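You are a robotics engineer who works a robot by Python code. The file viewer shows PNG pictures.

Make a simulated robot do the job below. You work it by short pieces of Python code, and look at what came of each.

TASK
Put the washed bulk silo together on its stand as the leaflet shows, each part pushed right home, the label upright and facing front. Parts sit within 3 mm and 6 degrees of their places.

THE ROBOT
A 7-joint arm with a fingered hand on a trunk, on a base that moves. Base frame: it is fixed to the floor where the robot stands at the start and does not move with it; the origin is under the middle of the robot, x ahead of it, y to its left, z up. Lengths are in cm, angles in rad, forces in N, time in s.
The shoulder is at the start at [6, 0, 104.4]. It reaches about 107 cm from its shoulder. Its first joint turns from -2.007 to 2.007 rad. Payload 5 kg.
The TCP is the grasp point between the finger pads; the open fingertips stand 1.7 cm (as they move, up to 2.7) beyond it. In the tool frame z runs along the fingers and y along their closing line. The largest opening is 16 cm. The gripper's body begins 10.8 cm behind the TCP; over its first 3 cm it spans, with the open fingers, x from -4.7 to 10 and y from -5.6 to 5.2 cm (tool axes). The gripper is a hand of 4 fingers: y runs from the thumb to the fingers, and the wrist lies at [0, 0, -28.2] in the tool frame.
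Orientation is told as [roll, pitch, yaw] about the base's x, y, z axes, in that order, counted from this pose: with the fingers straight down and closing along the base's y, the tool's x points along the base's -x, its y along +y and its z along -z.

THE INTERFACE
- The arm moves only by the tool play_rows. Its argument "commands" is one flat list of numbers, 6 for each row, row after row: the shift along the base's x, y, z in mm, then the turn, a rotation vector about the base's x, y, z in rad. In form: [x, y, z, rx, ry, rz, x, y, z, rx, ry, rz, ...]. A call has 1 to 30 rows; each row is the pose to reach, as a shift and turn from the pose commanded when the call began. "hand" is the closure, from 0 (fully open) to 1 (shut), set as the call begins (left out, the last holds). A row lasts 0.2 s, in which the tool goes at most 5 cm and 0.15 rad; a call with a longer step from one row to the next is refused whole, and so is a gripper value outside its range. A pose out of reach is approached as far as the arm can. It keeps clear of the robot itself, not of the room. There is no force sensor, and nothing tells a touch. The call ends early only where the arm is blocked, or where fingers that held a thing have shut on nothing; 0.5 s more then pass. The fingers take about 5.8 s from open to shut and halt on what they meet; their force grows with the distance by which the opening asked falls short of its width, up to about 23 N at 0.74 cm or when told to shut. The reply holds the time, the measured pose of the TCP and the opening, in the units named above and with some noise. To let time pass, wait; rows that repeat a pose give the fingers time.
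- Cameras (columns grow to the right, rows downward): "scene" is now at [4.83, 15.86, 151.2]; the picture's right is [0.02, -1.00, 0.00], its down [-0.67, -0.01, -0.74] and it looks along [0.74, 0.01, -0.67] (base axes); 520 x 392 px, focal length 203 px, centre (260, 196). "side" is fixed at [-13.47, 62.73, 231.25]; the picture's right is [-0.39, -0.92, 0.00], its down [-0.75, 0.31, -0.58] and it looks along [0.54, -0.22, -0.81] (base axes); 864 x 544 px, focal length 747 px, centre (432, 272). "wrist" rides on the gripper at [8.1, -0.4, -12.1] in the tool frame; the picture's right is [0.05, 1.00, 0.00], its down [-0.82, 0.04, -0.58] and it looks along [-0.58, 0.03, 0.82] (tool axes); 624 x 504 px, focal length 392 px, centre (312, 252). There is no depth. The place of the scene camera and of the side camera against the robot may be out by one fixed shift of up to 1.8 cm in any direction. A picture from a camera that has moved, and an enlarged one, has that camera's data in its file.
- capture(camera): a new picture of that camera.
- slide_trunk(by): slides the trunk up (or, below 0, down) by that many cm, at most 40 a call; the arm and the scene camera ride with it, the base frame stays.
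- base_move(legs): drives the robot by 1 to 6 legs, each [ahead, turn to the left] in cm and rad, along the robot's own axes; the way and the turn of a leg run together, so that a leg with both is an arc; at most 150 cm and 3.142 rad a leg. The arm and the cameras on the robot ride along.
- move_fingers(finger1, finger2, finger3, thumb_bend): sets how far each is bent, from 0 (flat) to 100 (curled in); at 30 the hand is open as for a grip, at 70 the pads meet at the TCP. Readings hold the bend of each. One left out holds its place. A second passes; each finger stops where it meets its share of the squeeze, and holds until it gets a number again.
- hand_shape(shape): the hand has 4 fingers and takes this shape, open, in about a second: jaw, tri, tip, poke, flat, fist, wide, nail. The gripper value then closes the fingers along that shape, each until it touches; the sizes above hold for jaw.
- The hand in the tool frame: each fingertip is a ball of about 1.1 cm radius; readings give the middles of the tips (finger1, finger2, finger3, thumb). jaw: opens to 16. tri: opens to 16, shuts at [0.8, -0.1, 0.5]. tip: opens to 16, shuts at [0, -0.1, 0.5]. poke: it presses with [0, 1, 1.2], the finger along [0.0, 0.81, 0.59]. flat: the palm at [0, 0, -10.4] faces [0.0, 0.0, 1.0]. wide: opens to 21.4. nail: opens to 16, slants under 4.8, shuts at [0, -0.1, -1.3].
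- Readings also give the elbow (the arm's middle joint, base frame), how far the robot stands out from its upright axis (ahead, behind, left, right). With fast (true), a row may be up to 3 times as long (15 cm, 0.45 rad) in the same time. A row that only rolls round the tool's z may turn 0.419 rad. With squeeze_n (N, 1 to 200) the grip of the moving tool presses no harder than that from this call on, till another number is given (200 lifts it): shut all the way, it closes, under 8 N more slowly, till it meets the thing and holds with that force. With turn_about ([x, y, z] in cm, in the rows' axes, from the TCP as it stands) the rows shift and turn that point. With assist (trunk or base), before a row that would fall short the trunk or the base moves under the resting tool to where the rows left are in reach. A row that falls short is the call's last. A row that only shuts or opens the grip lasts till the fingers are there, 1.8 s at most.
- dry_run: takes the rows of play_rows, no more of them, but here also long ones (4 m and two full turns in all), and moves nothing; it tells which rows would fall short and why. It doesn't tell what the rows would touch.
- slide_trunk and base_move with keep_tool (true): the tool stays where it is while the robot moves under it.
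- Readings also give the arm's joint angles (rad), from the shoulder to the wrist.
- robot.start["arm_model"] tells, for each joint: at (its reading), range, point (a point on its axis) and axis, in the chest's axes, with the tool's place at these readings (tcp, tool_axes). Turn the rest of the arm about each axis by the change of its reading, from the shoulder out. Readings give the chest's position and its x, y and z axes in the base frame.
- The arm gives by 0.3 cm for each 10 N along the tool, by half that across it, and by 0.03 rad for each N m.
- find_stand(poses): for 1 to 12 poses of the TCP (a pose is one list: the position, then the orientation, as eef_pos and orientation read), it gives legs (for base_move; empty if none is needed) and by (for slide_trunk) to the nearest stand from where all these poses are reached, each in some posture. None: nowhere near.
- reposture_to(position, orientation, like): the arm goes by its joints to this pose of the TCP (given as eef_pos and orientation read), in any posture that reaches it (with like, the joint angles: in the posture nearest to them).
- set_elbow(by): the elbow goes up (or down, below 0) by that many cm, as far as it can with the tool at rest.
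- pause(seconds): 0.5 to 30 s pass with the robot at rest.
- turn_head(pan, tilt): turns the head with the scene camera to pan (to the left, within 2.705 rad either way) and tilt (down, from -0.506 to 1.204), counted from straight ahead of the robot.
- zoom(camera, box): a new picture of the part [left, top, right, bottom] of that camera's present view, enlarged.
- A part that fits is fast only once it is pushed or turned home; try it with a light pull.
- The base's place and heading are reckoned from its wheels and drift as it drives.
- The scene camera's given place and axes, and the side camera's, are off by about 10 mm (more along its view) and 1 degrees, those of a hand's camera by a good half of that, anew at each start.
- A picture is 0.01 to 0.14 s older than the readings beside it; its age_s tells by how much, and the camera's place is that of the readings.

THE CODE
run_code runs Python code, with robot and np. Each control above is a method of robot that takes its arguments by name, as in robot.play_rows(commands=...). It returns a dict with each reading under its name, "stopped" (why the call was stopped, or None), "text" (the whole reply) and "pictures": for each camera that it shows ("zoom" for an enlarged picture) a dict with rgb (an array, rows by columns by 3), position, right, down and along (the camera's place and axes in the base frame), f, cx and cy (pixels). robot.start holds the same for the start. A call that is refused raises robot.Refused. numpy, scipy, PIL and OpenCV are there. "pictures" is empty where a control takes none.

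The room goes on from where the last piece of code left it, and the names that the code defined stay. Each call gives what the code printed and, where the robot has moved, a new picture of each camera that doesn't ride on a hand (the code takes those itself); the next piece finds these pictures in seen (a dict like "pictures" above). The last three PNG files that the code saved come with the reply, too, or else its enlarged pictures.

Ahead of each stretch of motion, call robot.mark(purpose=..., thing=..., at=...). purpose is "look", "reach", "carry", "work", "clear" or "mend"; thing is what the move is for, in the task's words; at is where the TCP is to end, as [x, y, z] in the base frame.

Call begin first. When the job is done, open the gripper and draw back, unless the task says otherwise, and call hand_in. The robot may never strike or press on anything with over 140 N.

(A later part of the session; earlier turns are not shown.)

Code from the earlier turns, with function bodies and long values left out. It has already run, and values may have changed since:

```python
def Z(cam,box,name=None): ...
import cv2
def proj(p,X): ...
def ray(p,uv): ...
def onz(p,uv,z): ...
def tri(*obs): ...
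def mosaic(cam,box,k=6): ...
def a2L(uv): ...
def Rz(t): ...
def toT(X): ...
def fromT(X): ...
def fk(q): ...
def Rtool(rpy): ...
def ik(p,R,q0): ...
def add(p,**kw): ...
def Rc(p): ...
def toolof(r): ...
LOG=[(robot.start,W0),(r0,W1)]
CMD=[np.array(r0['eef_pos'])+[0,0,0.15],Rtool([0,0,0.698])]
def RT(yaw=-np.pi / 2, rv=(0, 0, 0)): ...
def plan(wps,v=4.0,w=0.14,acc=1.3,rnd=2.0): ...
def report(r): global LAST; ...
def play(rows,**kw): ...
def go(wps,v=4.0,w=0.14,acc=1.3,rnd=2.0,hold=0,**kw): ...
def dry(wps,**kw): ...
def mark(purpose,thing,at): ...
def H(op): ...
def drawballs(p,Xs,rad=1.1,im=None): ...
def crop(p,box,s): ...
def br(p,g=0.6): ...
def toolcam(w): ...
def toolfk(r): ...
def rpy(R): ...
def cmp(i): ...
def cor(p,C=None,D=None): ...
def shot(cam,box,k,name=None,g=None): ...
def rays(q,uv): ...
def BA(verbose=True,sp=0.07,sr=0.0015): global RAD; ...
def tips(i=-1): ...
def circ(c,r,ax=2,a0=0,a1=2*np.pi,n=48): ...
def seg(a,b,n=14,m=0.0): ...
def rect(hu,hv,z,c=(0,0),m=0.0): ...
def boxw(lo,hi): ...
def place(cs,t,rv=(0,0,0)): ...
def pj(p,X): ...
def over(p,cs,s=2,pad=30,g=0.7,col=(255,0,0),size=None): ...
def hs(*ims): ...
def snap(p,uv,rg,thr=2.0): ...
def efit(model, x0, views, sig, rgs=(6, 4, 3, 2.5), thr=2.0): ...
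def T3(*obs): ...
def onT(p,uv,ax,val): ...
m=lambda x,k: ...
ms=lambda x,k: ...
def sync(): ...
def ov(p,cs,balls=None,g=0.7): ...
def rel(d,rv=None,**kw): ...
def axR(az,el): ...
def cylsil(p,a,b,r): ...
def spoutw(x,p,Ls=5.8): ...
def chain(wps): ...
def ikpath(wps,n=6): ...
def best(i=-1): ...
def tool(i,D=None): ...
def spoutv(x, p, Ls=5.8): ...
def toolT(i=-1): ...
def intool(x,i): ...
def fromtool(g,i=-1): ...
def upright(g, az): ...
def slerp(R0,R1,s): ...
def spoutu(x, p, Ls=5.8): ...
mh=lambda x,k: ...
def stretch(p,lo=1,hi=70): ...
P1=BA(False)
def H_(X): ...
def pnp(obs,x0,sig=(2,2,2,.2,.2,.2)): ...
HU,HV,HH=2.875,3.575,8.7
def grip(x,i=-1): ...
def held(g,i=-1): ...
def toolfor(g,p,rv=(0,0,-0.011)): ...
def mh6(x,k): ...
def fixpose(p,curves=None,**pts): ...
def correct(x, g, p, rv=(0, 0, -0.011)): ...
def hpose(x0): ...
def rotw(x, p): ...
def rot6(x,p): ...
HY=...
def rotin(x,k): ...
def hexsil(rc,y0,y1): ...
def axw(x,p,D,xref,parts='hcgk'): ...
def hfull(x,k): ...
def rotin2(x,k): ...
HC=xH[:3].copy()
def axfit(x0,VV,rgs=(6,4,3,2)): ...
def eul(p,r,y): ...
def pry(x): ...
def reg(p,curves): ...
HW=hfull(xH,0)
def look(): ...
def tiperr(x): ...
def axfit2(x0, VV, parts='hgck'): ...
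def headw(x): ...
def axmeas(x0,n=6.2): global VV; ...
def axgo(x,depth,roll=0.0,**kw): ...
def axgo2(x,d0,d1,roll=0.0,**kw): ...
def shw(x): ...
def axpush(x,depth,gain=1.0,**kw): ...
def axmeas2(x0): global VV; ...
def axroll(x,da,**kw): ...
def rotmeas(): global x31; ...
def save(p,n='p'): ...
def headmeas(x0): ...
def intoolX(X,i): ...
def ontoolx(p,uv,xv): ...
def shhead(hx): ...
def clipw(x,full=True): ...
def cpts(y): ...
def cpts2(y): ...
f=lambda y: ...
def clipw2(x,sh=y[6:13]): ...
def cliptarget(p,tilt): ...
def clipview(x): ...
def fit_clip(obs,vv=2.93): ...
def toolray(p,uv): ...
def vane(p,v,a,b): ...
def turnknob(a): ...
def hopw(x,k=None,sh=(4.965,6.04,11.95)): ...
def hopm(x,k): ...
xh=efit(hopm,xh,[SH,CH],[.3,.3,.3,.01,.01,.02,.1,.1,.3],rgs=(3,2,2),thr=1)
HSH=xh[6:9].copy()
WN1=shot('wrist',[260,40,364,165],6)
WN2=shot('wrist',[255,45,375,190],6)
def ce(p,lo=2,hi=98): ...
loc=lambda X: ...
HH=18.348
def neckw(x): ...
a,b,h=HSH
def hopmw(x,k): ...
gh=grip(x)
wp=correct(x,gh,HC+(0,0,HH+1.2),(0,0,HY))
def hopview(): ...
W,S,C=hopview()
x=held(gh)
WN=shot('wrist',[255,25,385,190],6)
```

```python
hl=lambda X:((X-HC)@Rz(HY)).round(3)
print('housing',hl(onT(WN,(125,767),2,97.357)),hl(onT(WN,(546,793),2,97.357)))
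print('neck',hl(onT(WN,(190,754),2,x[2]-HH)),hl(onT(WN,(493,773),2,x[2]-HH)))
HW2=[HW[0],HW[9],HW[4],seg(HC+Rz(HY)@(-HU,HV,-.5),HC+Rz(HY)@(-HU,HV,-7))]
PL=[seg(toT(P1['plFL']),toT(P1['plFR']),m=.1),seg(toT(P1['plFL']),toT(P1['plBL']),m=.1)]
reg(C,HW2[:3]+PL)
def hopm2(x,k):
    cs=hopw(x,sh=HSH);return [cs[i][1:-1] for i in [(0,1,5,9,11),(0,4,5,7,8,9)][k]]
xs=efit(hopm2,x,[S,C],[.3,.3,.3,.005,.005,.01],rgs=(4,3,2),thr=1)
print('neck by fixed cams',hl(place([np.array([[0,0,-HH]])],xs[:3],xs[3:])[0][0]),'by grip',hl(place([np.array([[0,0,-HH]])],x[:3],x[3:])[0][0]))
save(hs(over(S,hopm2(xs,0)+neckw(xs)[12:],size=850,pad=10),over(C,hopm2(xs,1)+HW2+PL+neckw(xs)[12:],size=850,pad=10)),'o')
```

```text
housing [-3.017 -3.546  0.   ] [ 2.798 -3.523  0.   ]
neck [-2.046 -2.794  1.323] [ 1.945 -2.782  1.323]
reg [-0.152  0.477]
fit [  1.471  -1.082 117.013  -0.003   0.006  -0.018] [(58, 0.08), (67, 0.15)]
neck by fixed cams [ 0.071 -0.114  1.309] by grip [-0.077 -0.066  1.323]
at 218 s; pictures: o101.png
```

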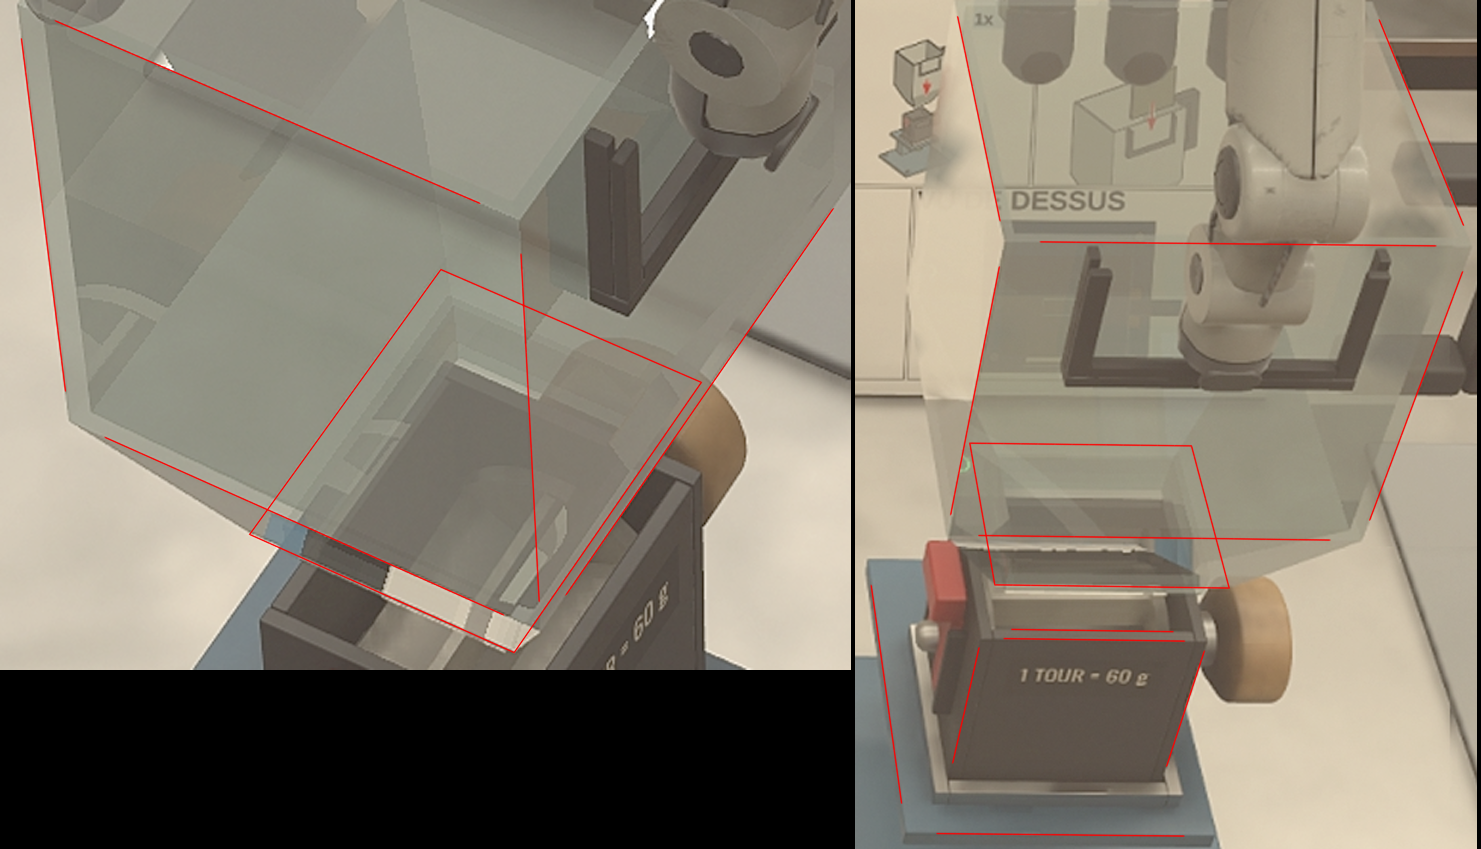

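```python
xs[1]+=0.02
wp=correct(xs,gh,HC+(0,0,HH+0.3),(0,0,HY));print(wp[0]-toT(CMD[0]))
go([wp,(wp[0]+(0,0,-0.9),wp[1])],v=0.5,acc=0.3,rnd=0.1)
def hopcheck():
    global W,S,C,x,xs
    W,S,C=hopview();x=held(gh);reg(C,HW2[:3]+PL)
    xs=efit(hopm2,x,[S,C],[.3,.3,.3,.005,.005,.01],rgs=(4,3,2),thr=1)
    print('neck by fixed cams',hl(place([np.array([[0,0,-HH]])],xs[:3],xs[3:])[0][0]),'by grip',hl(place([np.array([[0,0,-HH]])],x[:3],x[3:])[0][0]))
hopcheck()
save(hs(br(crop(S,[200,250,690,750],1.7),.7),br(crop(C,[100,250,500,616],2.3),.7)),'s')
```

```text
[-0.168  0.052 -1.007]
stop None | T [  1.367  -0.956 113.25 ] cmd [  1.446  -1.037 113.197] rot err [-0.     0.001 -0.001] open 9.28 clock 219.4
  tips [[2.97, 5.6, 0.61], [-0.06, 5.6, 0.58], [-2.96, 5.57, 0.61], [0.02, -6.19, 0.38]] bend [47.0, 47.0, 47.0, 47.0] q [0.075, 0.25, -0.005, 1.717, -0.398, 1.393, -0.457] chest z 116.22
reg [-0.079  0.61 ]
fit [  1.169  -0.994 115.018  -0.001  -0.002  -0.019] [(59, 0.18), (66, 0.25)]
neck by fixed cams [-0.084  0.001 -0.687] by grip [-0.186 -0.019 -0.61 ]
at 220 s; pictures: scene, side, s102.png
```

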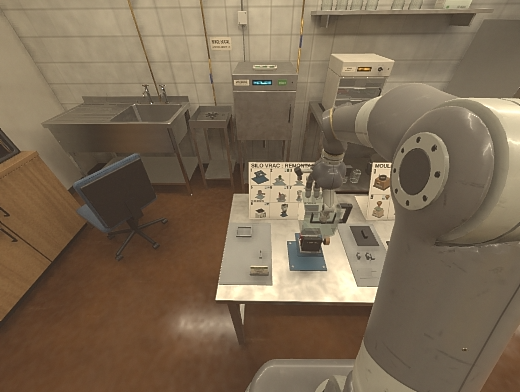

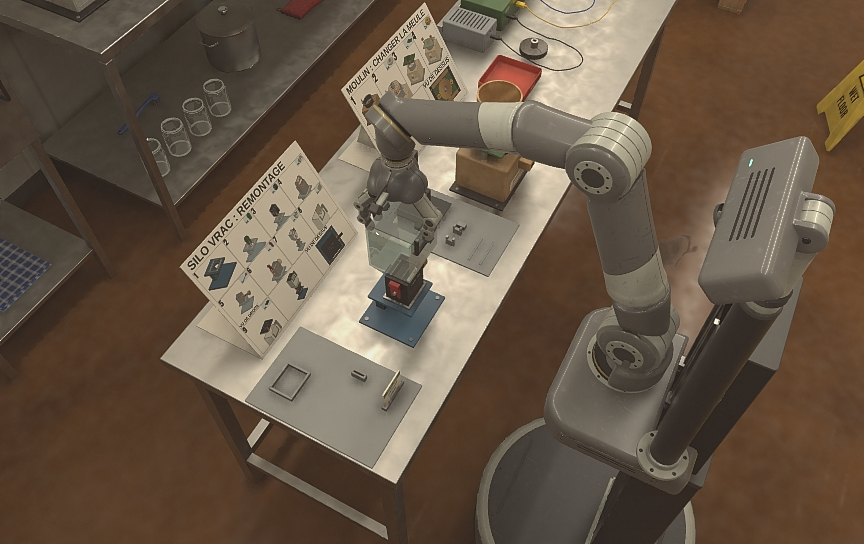

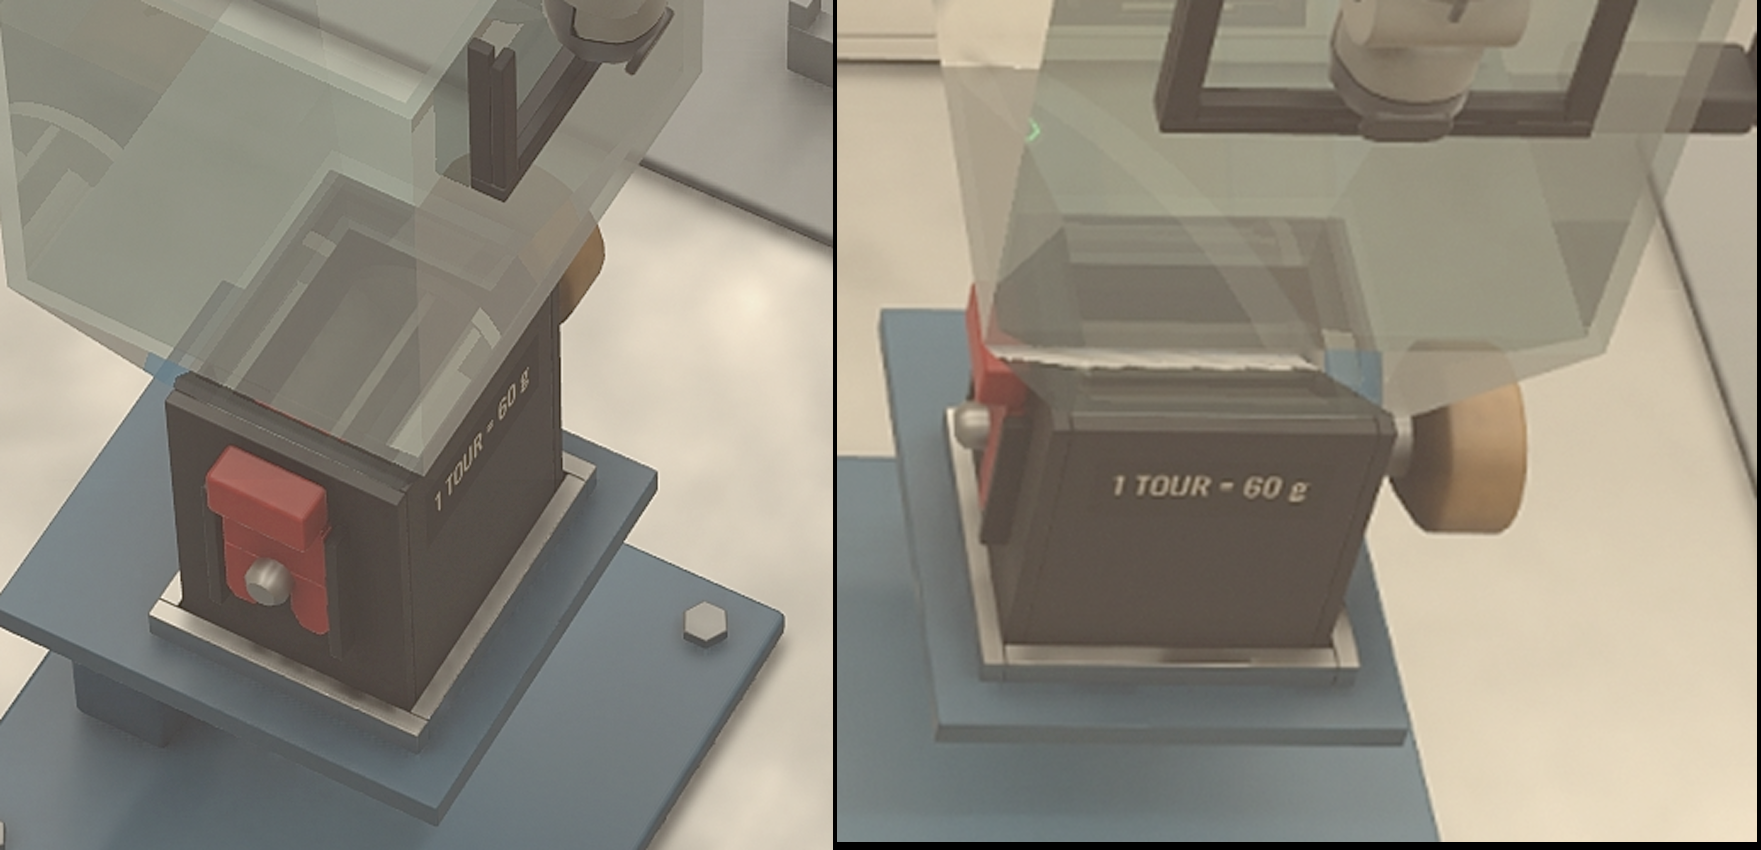

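```python
mark('work','hopper',toT(CMD[0])+(0.08,0,-1.1))
rel((0.08,0,-1.1),v=0.3,acc=0.2,hold=1,squeeze_n=20)
hopcheck();cmp(-1)
save(hs(br(crop(S,[200,250,690,750],1.7),.7),br(crop(C,[100,250,500,616],2.3),.7)),'s')
```

```text
stop None | T [  1.502  -0.887 112.43 ] cmd [  1.526  -1.037 112.097] rot err [-0.     0.003 -0.001] open 9.2 clock 221.1
  tips [[2.97, 5.6, 0.61], [-0.06, 5.6, 0.58], [-2.96, 5.57, 0.61], [0.02, -6.19, 0.38]] bend [47.0, 47.0, 47.0, 47.0] q [0.077, 0.26, -0.005, 1.723, -0.393, 1.377, -0.452] chest z 116.23
reg [-0.412  1.202]
fit [  1.222  -1.047 114.33    0.003   0.012  -0.026] [(29, 0.23), (57, 0.68)]
neck by fixed cams [-0.297  0.013 -1.373] by grip [-0.124 -0.057 -1.375]
-1 read [  1.502  -0.887 112.43 ] [-0.006, -0.002, -1.588]
-1 cam  [  1.344  -1.002 112.322] [-0.0046, -0.003, -1.5853]
-1 fk   [  1.308  -1.042 112.319] [-0.0067, -0.0033, -1.5877]
[33.17, -2.1, 116.23] [[0.7665, 0.6422, 0.0001], [-0.6422, 0.7665, -0.0001], [-0.0002, 0.0, 1.0]]
at 221 s; pictures: scene, side, s103.png
```

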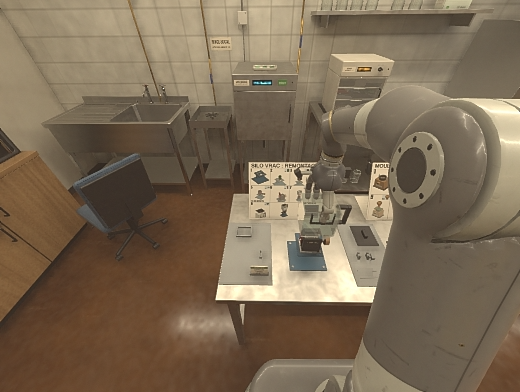

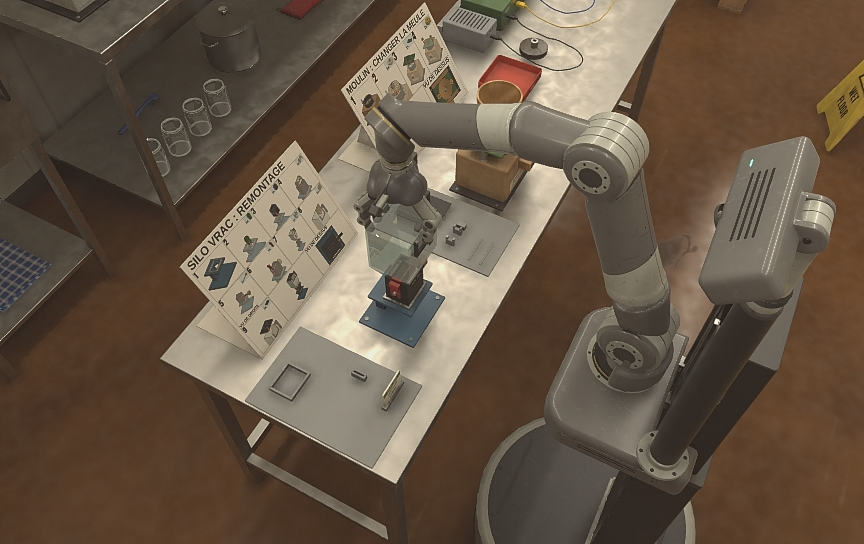

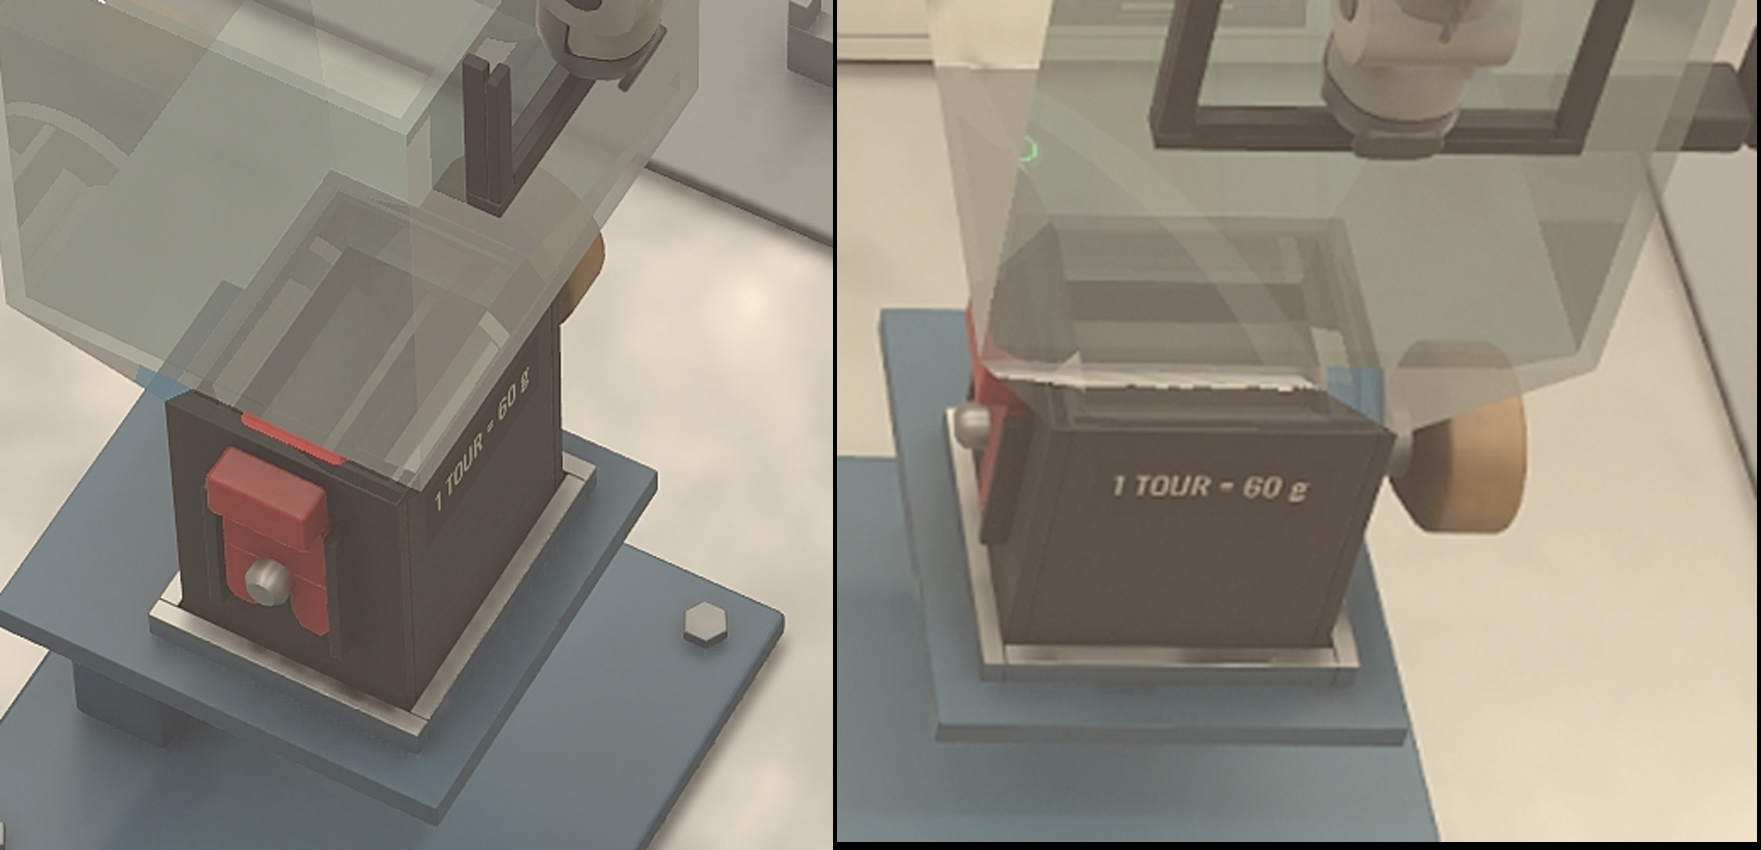

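```python
Sa=shot('side',[360,215,430,310],6)
rel((0.03,0,-0.35),v=0.2,acc=0.2,hold=1);Sb=shot('side',[360,215,430,310],6);print(toolT()[0])
rel((0,0,1.0),v=0.3,acc=0.2);Sc=shot('side',[360,215,430,310],6);print(toolT()[0])
def shiftof(p,q,box):
    l,t,r,b=box;A=cv2.cvtColor(p['rgb'],cv2.COLOR_RGB2GRAY).astype(np.float32);B=cv2.cvtColor(q['rgb'],cv2.COLOR_RGB2GRAY).astype(np.float32)
    M=np.array([[1,0,l],[0,1,t]],np.float32);_,M=cv2.findTransformECC(A[t:b,l:r],B,M,cv2.MOTION_TRANSLATION,(3,100,1e-5),None,3);return M[:,2]-[l,t]
uv=pj(Sa,place([np.array([[-5.4,3.8,-4.6],[-5.4,3.8,-3.6]])],xs[:3],xs[3:])[0]);print(uv);u_,v_=uv[0].astype(int)
for s_ in(Sb,Sc): print(shiftof(Sa,s_,(u_-20,v_-35,u_+25,v_+15)))
save(hs(*[br(crop(s_,[0,0,420,570],1.4),.7) for s_ in(Sa,Sb,Sc)]),'s')
```

```text
stop None | T [  1.559  -0.882 112.38 ] cmd [  1.556  -1.037 111.747] rot err [-0.001  0.003 -0.001] open 9.13 clock 222.0
  tips [[2.97, 5.6, 0.61], [-0.06, 5.6, 0.58], [-2.96, 5.57, 0.61], [0.02, -6.19, 0.38]] bend [48.0, 48.0, 48.0, 47.0] q [0.075, 0.264, -0.005, 1.719, -0.393, 1.377, -0.452] chest z 116.23
[  1.424  -0.948 112.347]
stop None | T [  1.469  -0.833 112.59 ] cmd [  1.556  -1.037 112.747] rot err [ 0.001  0.004 -0.001] open 9.13 clock 223.2
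  tips [[2.97, 5.6, 0.61], [-0.06, 5.6, 0.58], [-2.96, 5.57, 0.61], [0.02, -6.19, 0.38]] bend [47.0, 47.0, 48.0, 47.0] q [0.077, 0.26, -0.005, 1.719, -0.393, 1.382, -0.456] chest z 116.19
[  1.43   -0.966 112.524]
[[336.689 252.63 ]
 [335.924 234.54 ]]
[-0.243 -0.049]
[-0.213 -0.434]
at 223 s; pictures: scene, side, s104.png
```

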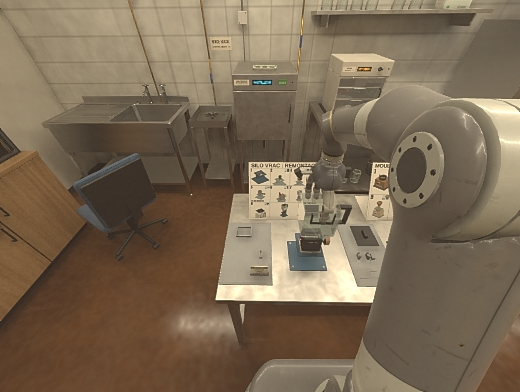

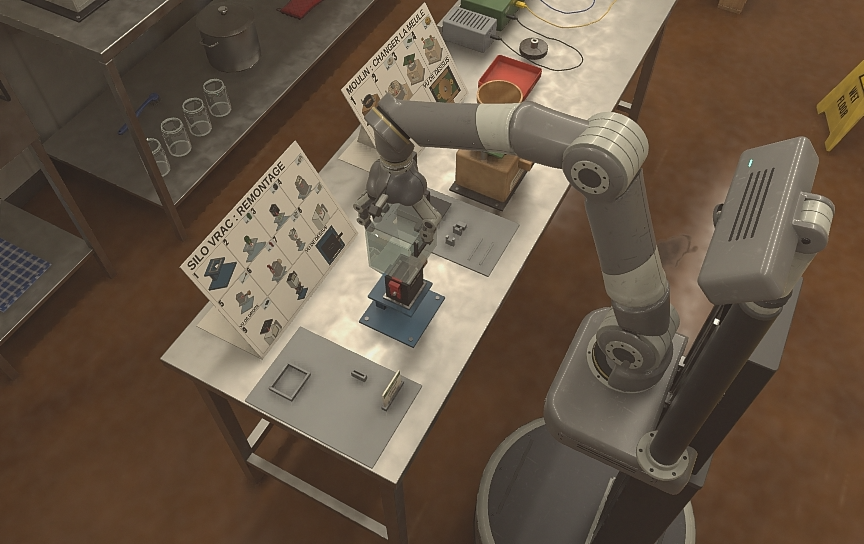

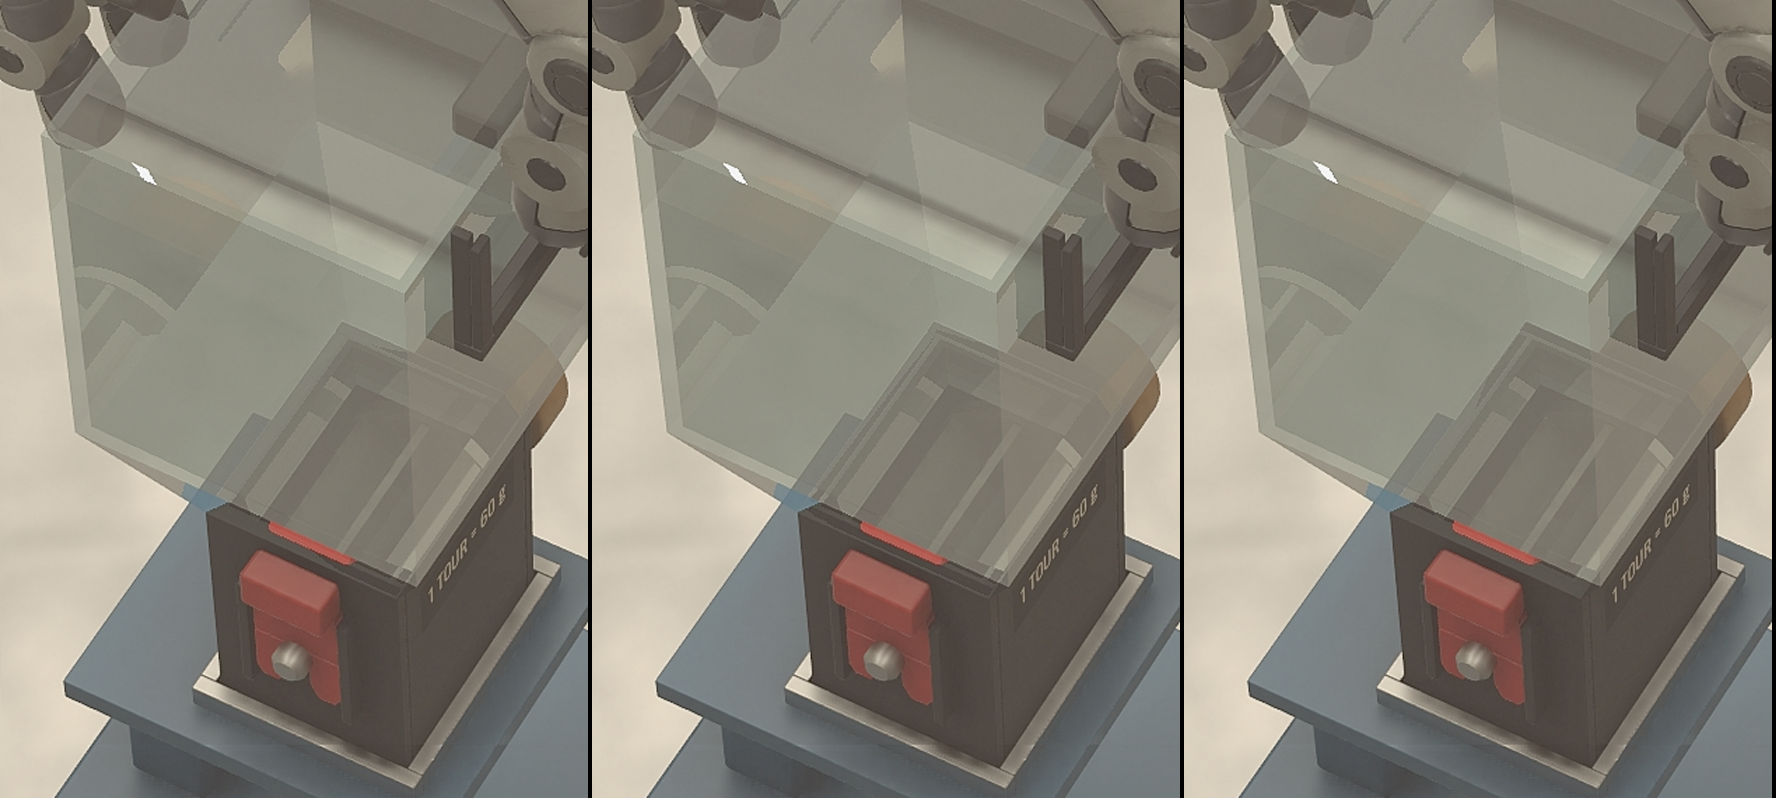

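```python
rel((0,0,0.27),v=0.2,acc=0.2);Sd=shot('side',[360,215,430,310],6);print(toolT()[0])
print(shiftof(Sa,Sd,(u_-20,v_-35,u_+25,v_+15)),shiftof(Sa,Sd,(35,280,80,330)),shiftof(Sa,Sc,(35,280,80,330)));cmp(-1)
save(hs(*[br(crop(s_,[120,320,330,480],2.8),.7) for s_ in(Sb,Sc,Sd)]),'s')
```

```text
stop None | T [  1.606  -1.012 113.04 ] cmd [  1.556  -1.037 113.017] rot err [-0.     0.002  0.   ] open 9.13 clock 224.1
  tips [[2.97, 5.6, 0.61], [-0.06, 5.6, 0.58], [-2.96, 5.57, 0.61], [0.02, -6.19, 0.38]] bend [48.0, 48.0, 48.0, 47.0] q [0.077, 0.258, -0.005, 1.709, -0.398, 1.395, -0.459] chest z 116.23
[  1.5    -1.026 113.009]
[ -0.309 -11.663] [ -1.452 -11.535] [-0.118 -0.186]
-1 read [  1.606  -1.012 113.04 ] [-0.005, -0.002, -1.587]
-1 cam  [  1.46   -1.033 112.988] [-0.006, -0.0026, -1.5876]
-1 fk   [  1.513  -1.028 112.926] [-0.0054, -0.002, -1.5881]
[33.2, -2.07, 116.23] [[0.7667, 0.642, -0.0003], [-0.642, 0.7667, -0.0001], [0.0002, 0.0003, 1.0]]
at 224 s; pictures: scene, side, s105.png
```

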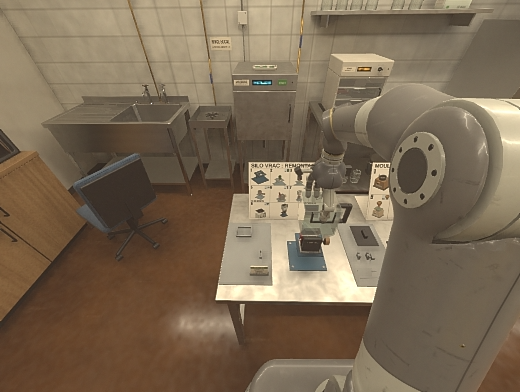

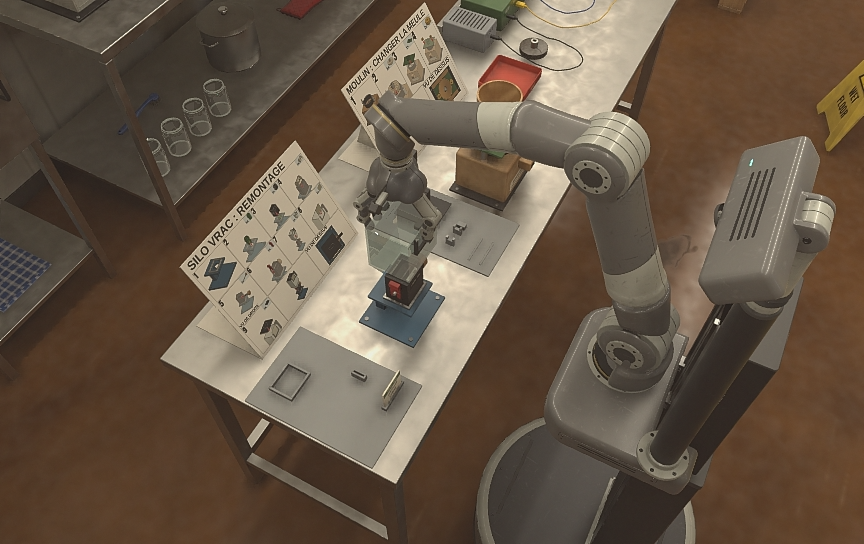

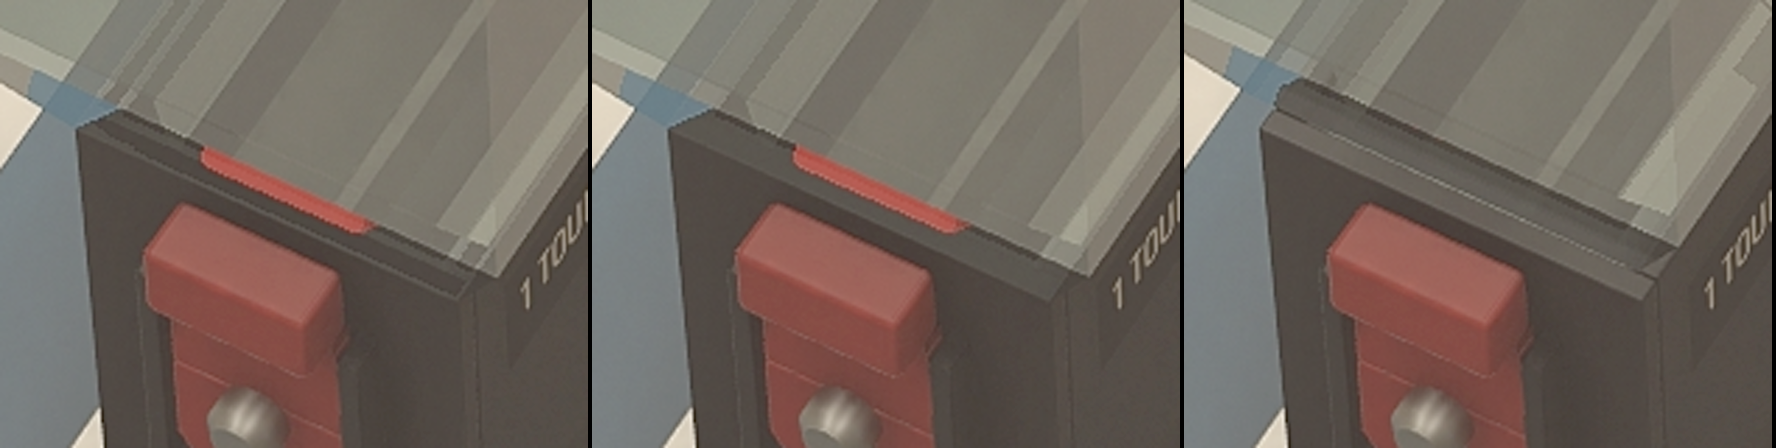

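```python
mark('mend','hopper',toT(CMD[0])+(0,0,-1.1))
rel((-0.04,0,2.3),v=0.8,acc=0.4)
rel((0,0,-2.1),v=0.5,acc=0.3)
hopcheck();Se=shot('side',[360,215,430,310],6);print(shiftof(Sd,Se,(u_-20,v_-45,u_+25,v_+5)))
```

```text
stop None | T [  1.463  -0.841 115.18 ] cmd [  1.516  -1.037 115.317] rot err [-0. -0.  0.] open 9.13 clock 225.3
  tips [[2.97, 5.6, 0.61], [-0.06, 5.6, 0.58], [-2.96, 5.57, 0.61], [0.02, -6.19, 0.38]] bend [47.0, 47.0, 48.0, 47.0] q [0.075, 0.241, -0.007, 1.677, -0.421, 1.456, -0.482] chest z 116.22
stop None | T [  1.57   -1.008 113.22 ] cmd [  1.516  -1.037 113.217] rot err [-0.     0.002  0.   ] open 9.13 clock 226.7
  tips [[2.97, 5.6, 0.61], [-0.06, 5.6, 0.58], [-2.96, 5.57, 0.61], [0.02, -6.19, 0.38]] bend [47.0, 47.0, 48.0, 47.0] q [0.075, 0.255, -0.005, 1.707, -0.4, 1.4, -0.461] chest z 116.22
reg [-0.263  0.736]
fit [  1.331  -1.063 115.171   0.001   0.     -0.02 ] [(59, 0.21), (67, 0.23)]
neck by fixed cams [ 0.037 -0.021 -0.534] by grip [ 0.054 -0.045 -0.535]
[-0.542 -4.018]
at 227 s; pictures: scene, side, 1665_zoom.png, 1667_zoom.png, 1668_zoom.png
```

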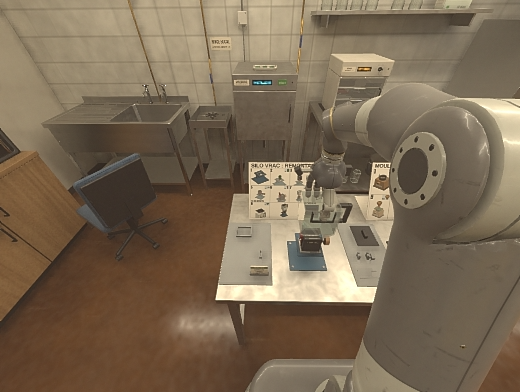

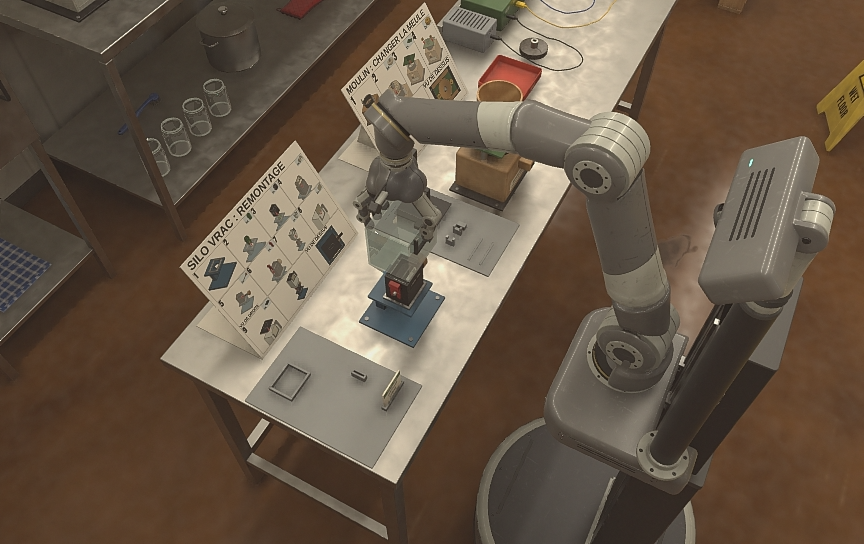

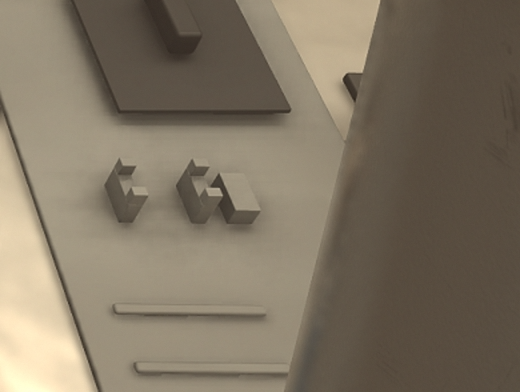

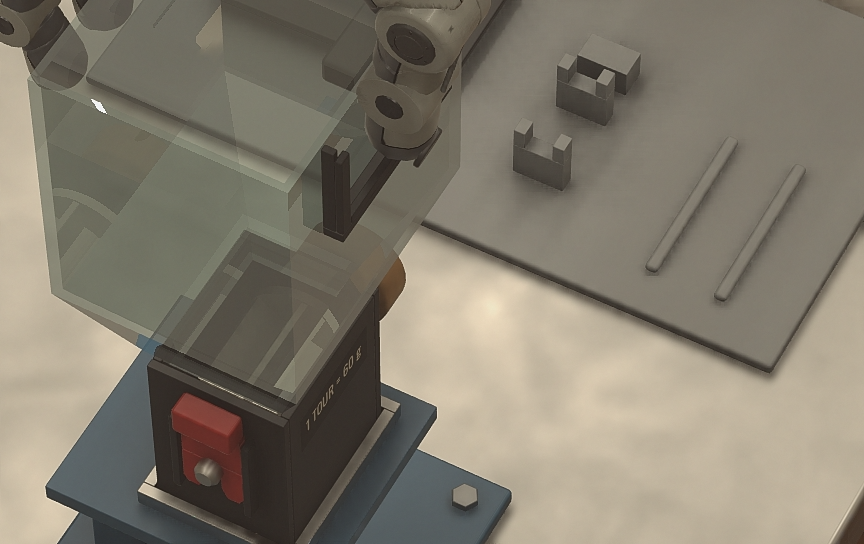

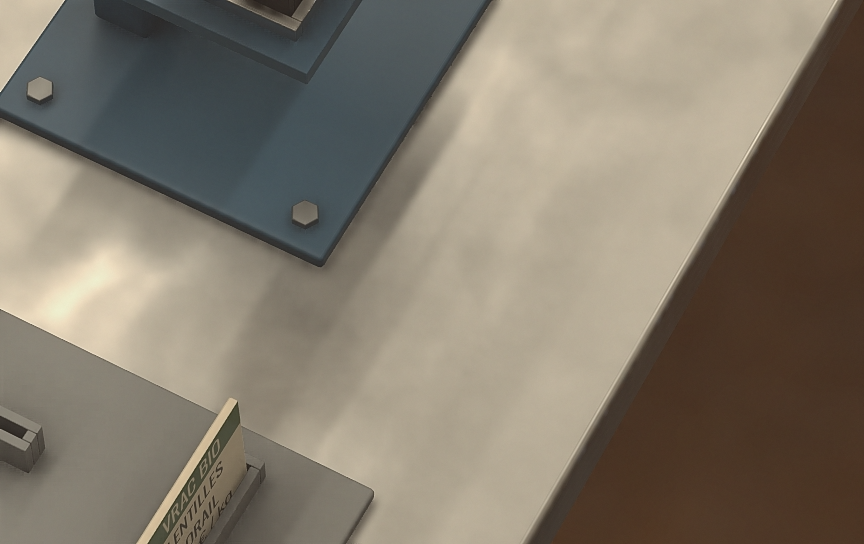

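```python
mark('work','hopper',toT(CMD[0])+(0,0,-1.45))
rel((0,0,-1.45),v=0.3,acc=0.2,hold=1);Sb=shot('side',[360,215,430,310],6);print(toolT()[0],shiftof(Sa,Sb,(u_-20,v_-35,u_+25,v_+15)))
rel((0,0,0.93),v=0.3,acc=0.2);Sc=shot('side',[360,215,430,310],6);print(toolT()[0],shiftof(Sa,Sc,(u_-20,v_-35,u_+25,v_+15)));cmp(-1)
save(hs(*[br(crop(s_,[120,320,330,480],2.8),.7) for s_ in(Sa,Sb,Sc)]),'s')
```

```text
stop None | T [  1.524  -0.97  112.31 ] cmd [  1.516  -1.037 111.767] rot err [-0.002  0.002  0.   ] open 9.12 clock 228.4
  tips [[2.97, 5.6, 0.61], [-0.06, 5.6, 0.58], [-2.96, 5.57, 0.61], [0.02, -6.19, 0.38]] bend [48.0, 48.0, 48.0, 47.0] q [0.075, 0.264, -0.005, 1.719, -0.393, 1.377, -0.452] chest z 116.23
[  1.436  -0.969 112.385] [-0.29  -0.049]
stop None | T [  1.427  -0.837 112.43 ] cmd [  1.516  -1.037 112.697] rot err [-0.     0.002  0.   ] open 9.13 clock 229.7
  tips [[2.97, 5.6, 0.61], [-0.06, 5.6, 0.58], [-2.96, 5.57, 0.61], [0.02, -6.19, 0.38]] bend [47.0, 47.0, 47.0, 47.0] q [0.075, 0.258, -0.005, 1.723, -0.393, 1.379, -0.454] chest z 116.22
[  1.378  -0.964 112.4  ] [ 0.103 -0.088]
-1 read [  1.427  -0.837 112.43 ] [-0.005, -0.002, -1.587]
-1 cam  [  1.435  -1.01  112.299] [-0.0054, -0.0039, -1.5858]
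-1 fk   [  1.365  -1.018 112.371] [-0.007, -0.0027, -1.5847]
[33.3, -2.12, 116.22] [[0.7665, 0.6422, -0.0006], [-0.6422, 0.7665, -0.0001], [0.0004, 0.0005, 1.0]]
at 230 s; pictures: scene, side, s106.png
```

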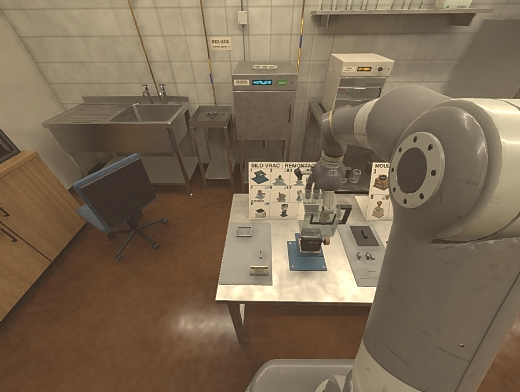

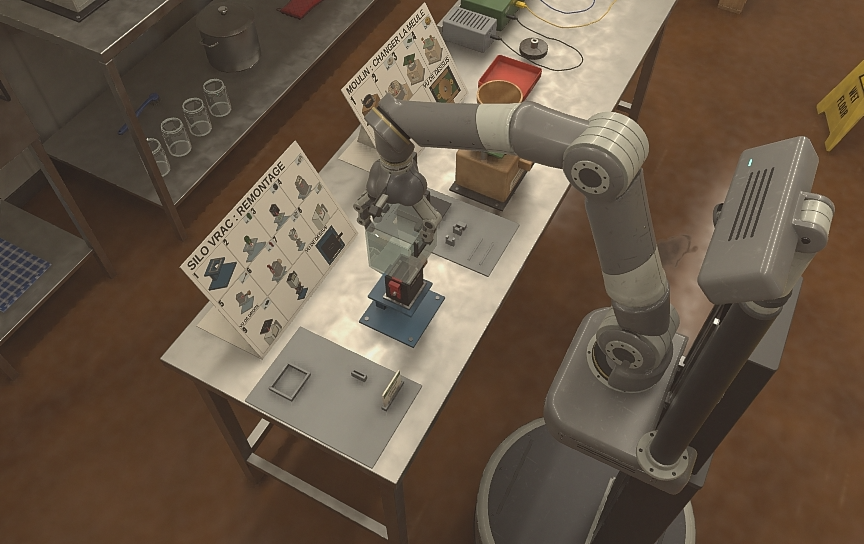

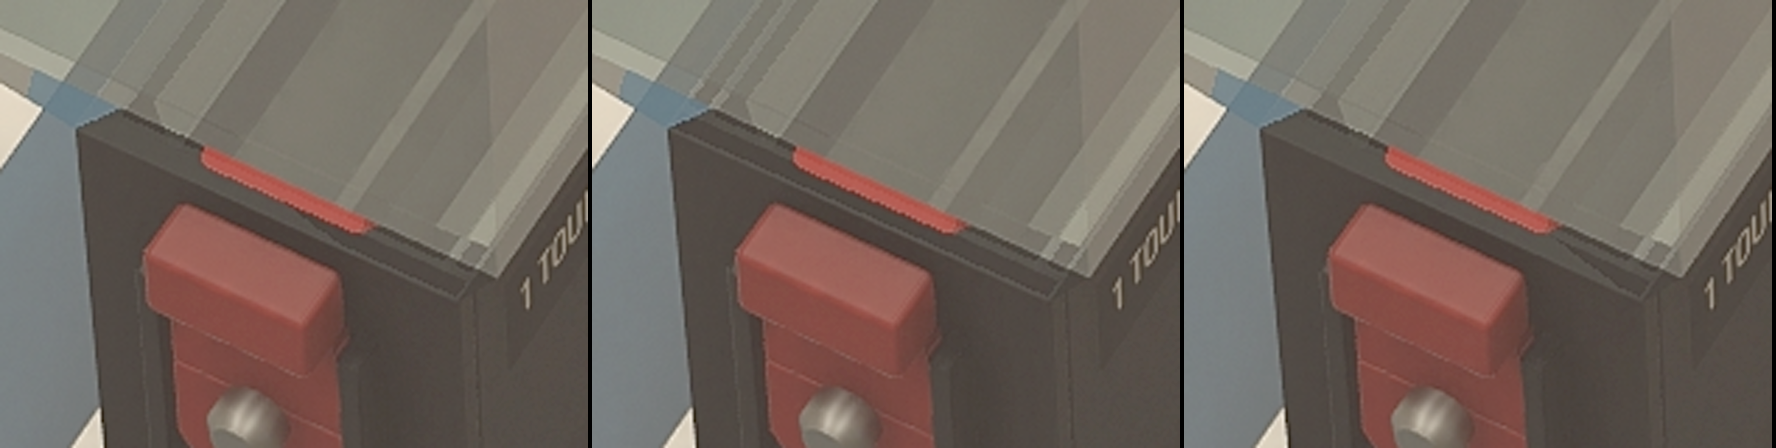

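```python
for i in range(len(LOG)-11,len(LOG)):
    r=LOG[i][0];print(i,toolT(i)[0],r['chest position'],r['chest axes'][0][2],r['chest axes'][2][:2],r['joint angles'])
```

```text
133 [15.183 27.954 99.88 ] [33.19, -2.06, 116.22] -0.0003 [0.0001, 0.0003] [-0.302, 0.845, 0.113, 1.112, -0.489, 1.407, 0.019]
134 [  1.511  -0.991 115.08 ] [33.2, -2.08, 116.22] -0.0002 [0.0001, 0.0002] [0.075, 0.25, -0.005, 1.667, -0.426, 1.468, -0.487]
135 [  1.261  -0.938 113.149] [33.21, -2.08, 116.22] -0.0003 [0.0002, 0.0002] [0.075, 0.25, -0.005, 1.717, -0.398, 1.393, -0.457]
136 [  1.349  -0.987 112.384] [33.17, -2.1, 116.23] 0.0001 [-0.0002, 0.0] [0.077, 0.26, -0.005, 1.723, -0.393, 1.377, -0.452]
137 [  1.424  -0.948 112.347] [33.12, -2.14, 116.23] 0.0007 [-0.0006, -0.0004] [0.075, 0.264, -0.005, 1.719, -0.393, 1.377, -0.452]
138 [  1.43   -0.966 112.524] [33.21, -2.05, 116.19] -0.0005 [0.0002, 0.0005] [0.077, 0.26, -0.005, 1.719, -0.393, 1.382, -0.456]
139 [  1.5    -1.026 113.009] [33.2, -2.07, 116.23] -0.0003 [0.0002, 0.0003] [0.077, 0.258, -0.005, 1.709, -0.398, 1.395, -0.459]
140 [  1.404  -0.987 115.119] [33.2, -2.08, 116.22] -0.0003 [0.0002, 0.0002] [0.075, 0.241, -0.007, 1.677, -0.421, 1.456, -0.482]
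141 [  1.508  -0.983 113.225] [33.2, -2.08, 116.22] -0.0002 [0.0002, 0.0002] [0.075, 0.255, -0.005, 1.707, -0.4, 1.4, -0.461]
142 [  1.436  -0.969 112.385] [33.12, -2.14, 116.23] 0.0007 [-0.0006, -0.0004] [0.075, 0.264, -0.005, 1.719, -0.393, 1.377, -0.452]
143 [  1.378  -0.964 112.4  ] [33.3, -2.12, 116.22] -0.0006 [0.0004, 0.0005] [0.075, 0.258, -0.005, 1.723, -0.393, 1.379, -0.454]
at 230 s; pictures: none, as the robot has not moved
```

```python
mark('clear','hopper',toT(CMD[0])+(0,0,6))
rel((0,0,-0.4),v=0.3,acc=0.3)
play(np.zeros(6),hand=H(13.0))
SL=shot('side',[372,362,414,416],6);CLb=shot('scene',[244,258,276,284],8)
SL2=crop(SL,[0,0,252,324],3);CL2=crop(CLb,[0,0,256,208],4)
save(hs(br(SL2,.8),br(CL2,.8)),'l')
SF=shot('side',[405,205,445,262],6);CF=shot('scene',[305,205,340,228],8)
SF2=crop(SF,[0,0,240,342],2.8);CF2=crop(CF,[0,0,280,184],4)
save(hs(br(SF2,.6),br(CF2,.6)),'f')
Sc=shot('side',[360,215,430,310],6);print(shiftof(Sa,Sc,(u_-20,v_-35,u_+25,v_+15)))
```

```text
stop None | T [  1.441  -0.835 112.41 ] cmd [  1.516  -1.037 112.297] rot err [-0.     0.002  0.   ] open 9.13 clock 230.5
  tips [[2.97, 5.6, 0.61], [-0.06, 5.6, 0.58], [-2.96, 5.57, 0.61], [0.02, -6.19, 0.38]] bend [47.0, 47.0, 47.0, 47.0] q [0.075, 0.262, -0.005, 1.721, -0.393, 1.377, -0.452] chest z 116.24
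stop None | T [  1.4    -1.088 112.25 ] cmd [  1.516  -1.037 112.297] rot err [-0.002 -0.     0.   ] open 12.95 clock 232.2
  tips [[3.03, 7.58, 0.65], [-0.06, 7.5, 0.7], [-2.96, 7.46, 0.66], [-0.02, -7.83, 0.41]] bend [37.0, 38.0, 38.0, 38.0] q [0.075, 0.26, -0.005, 1.724, -0.391, 1.372, -0.449] chest z 116.23
[-0.308 -0.197]
at 232 s; pictures: scene, side, l107.png, f108.png
```

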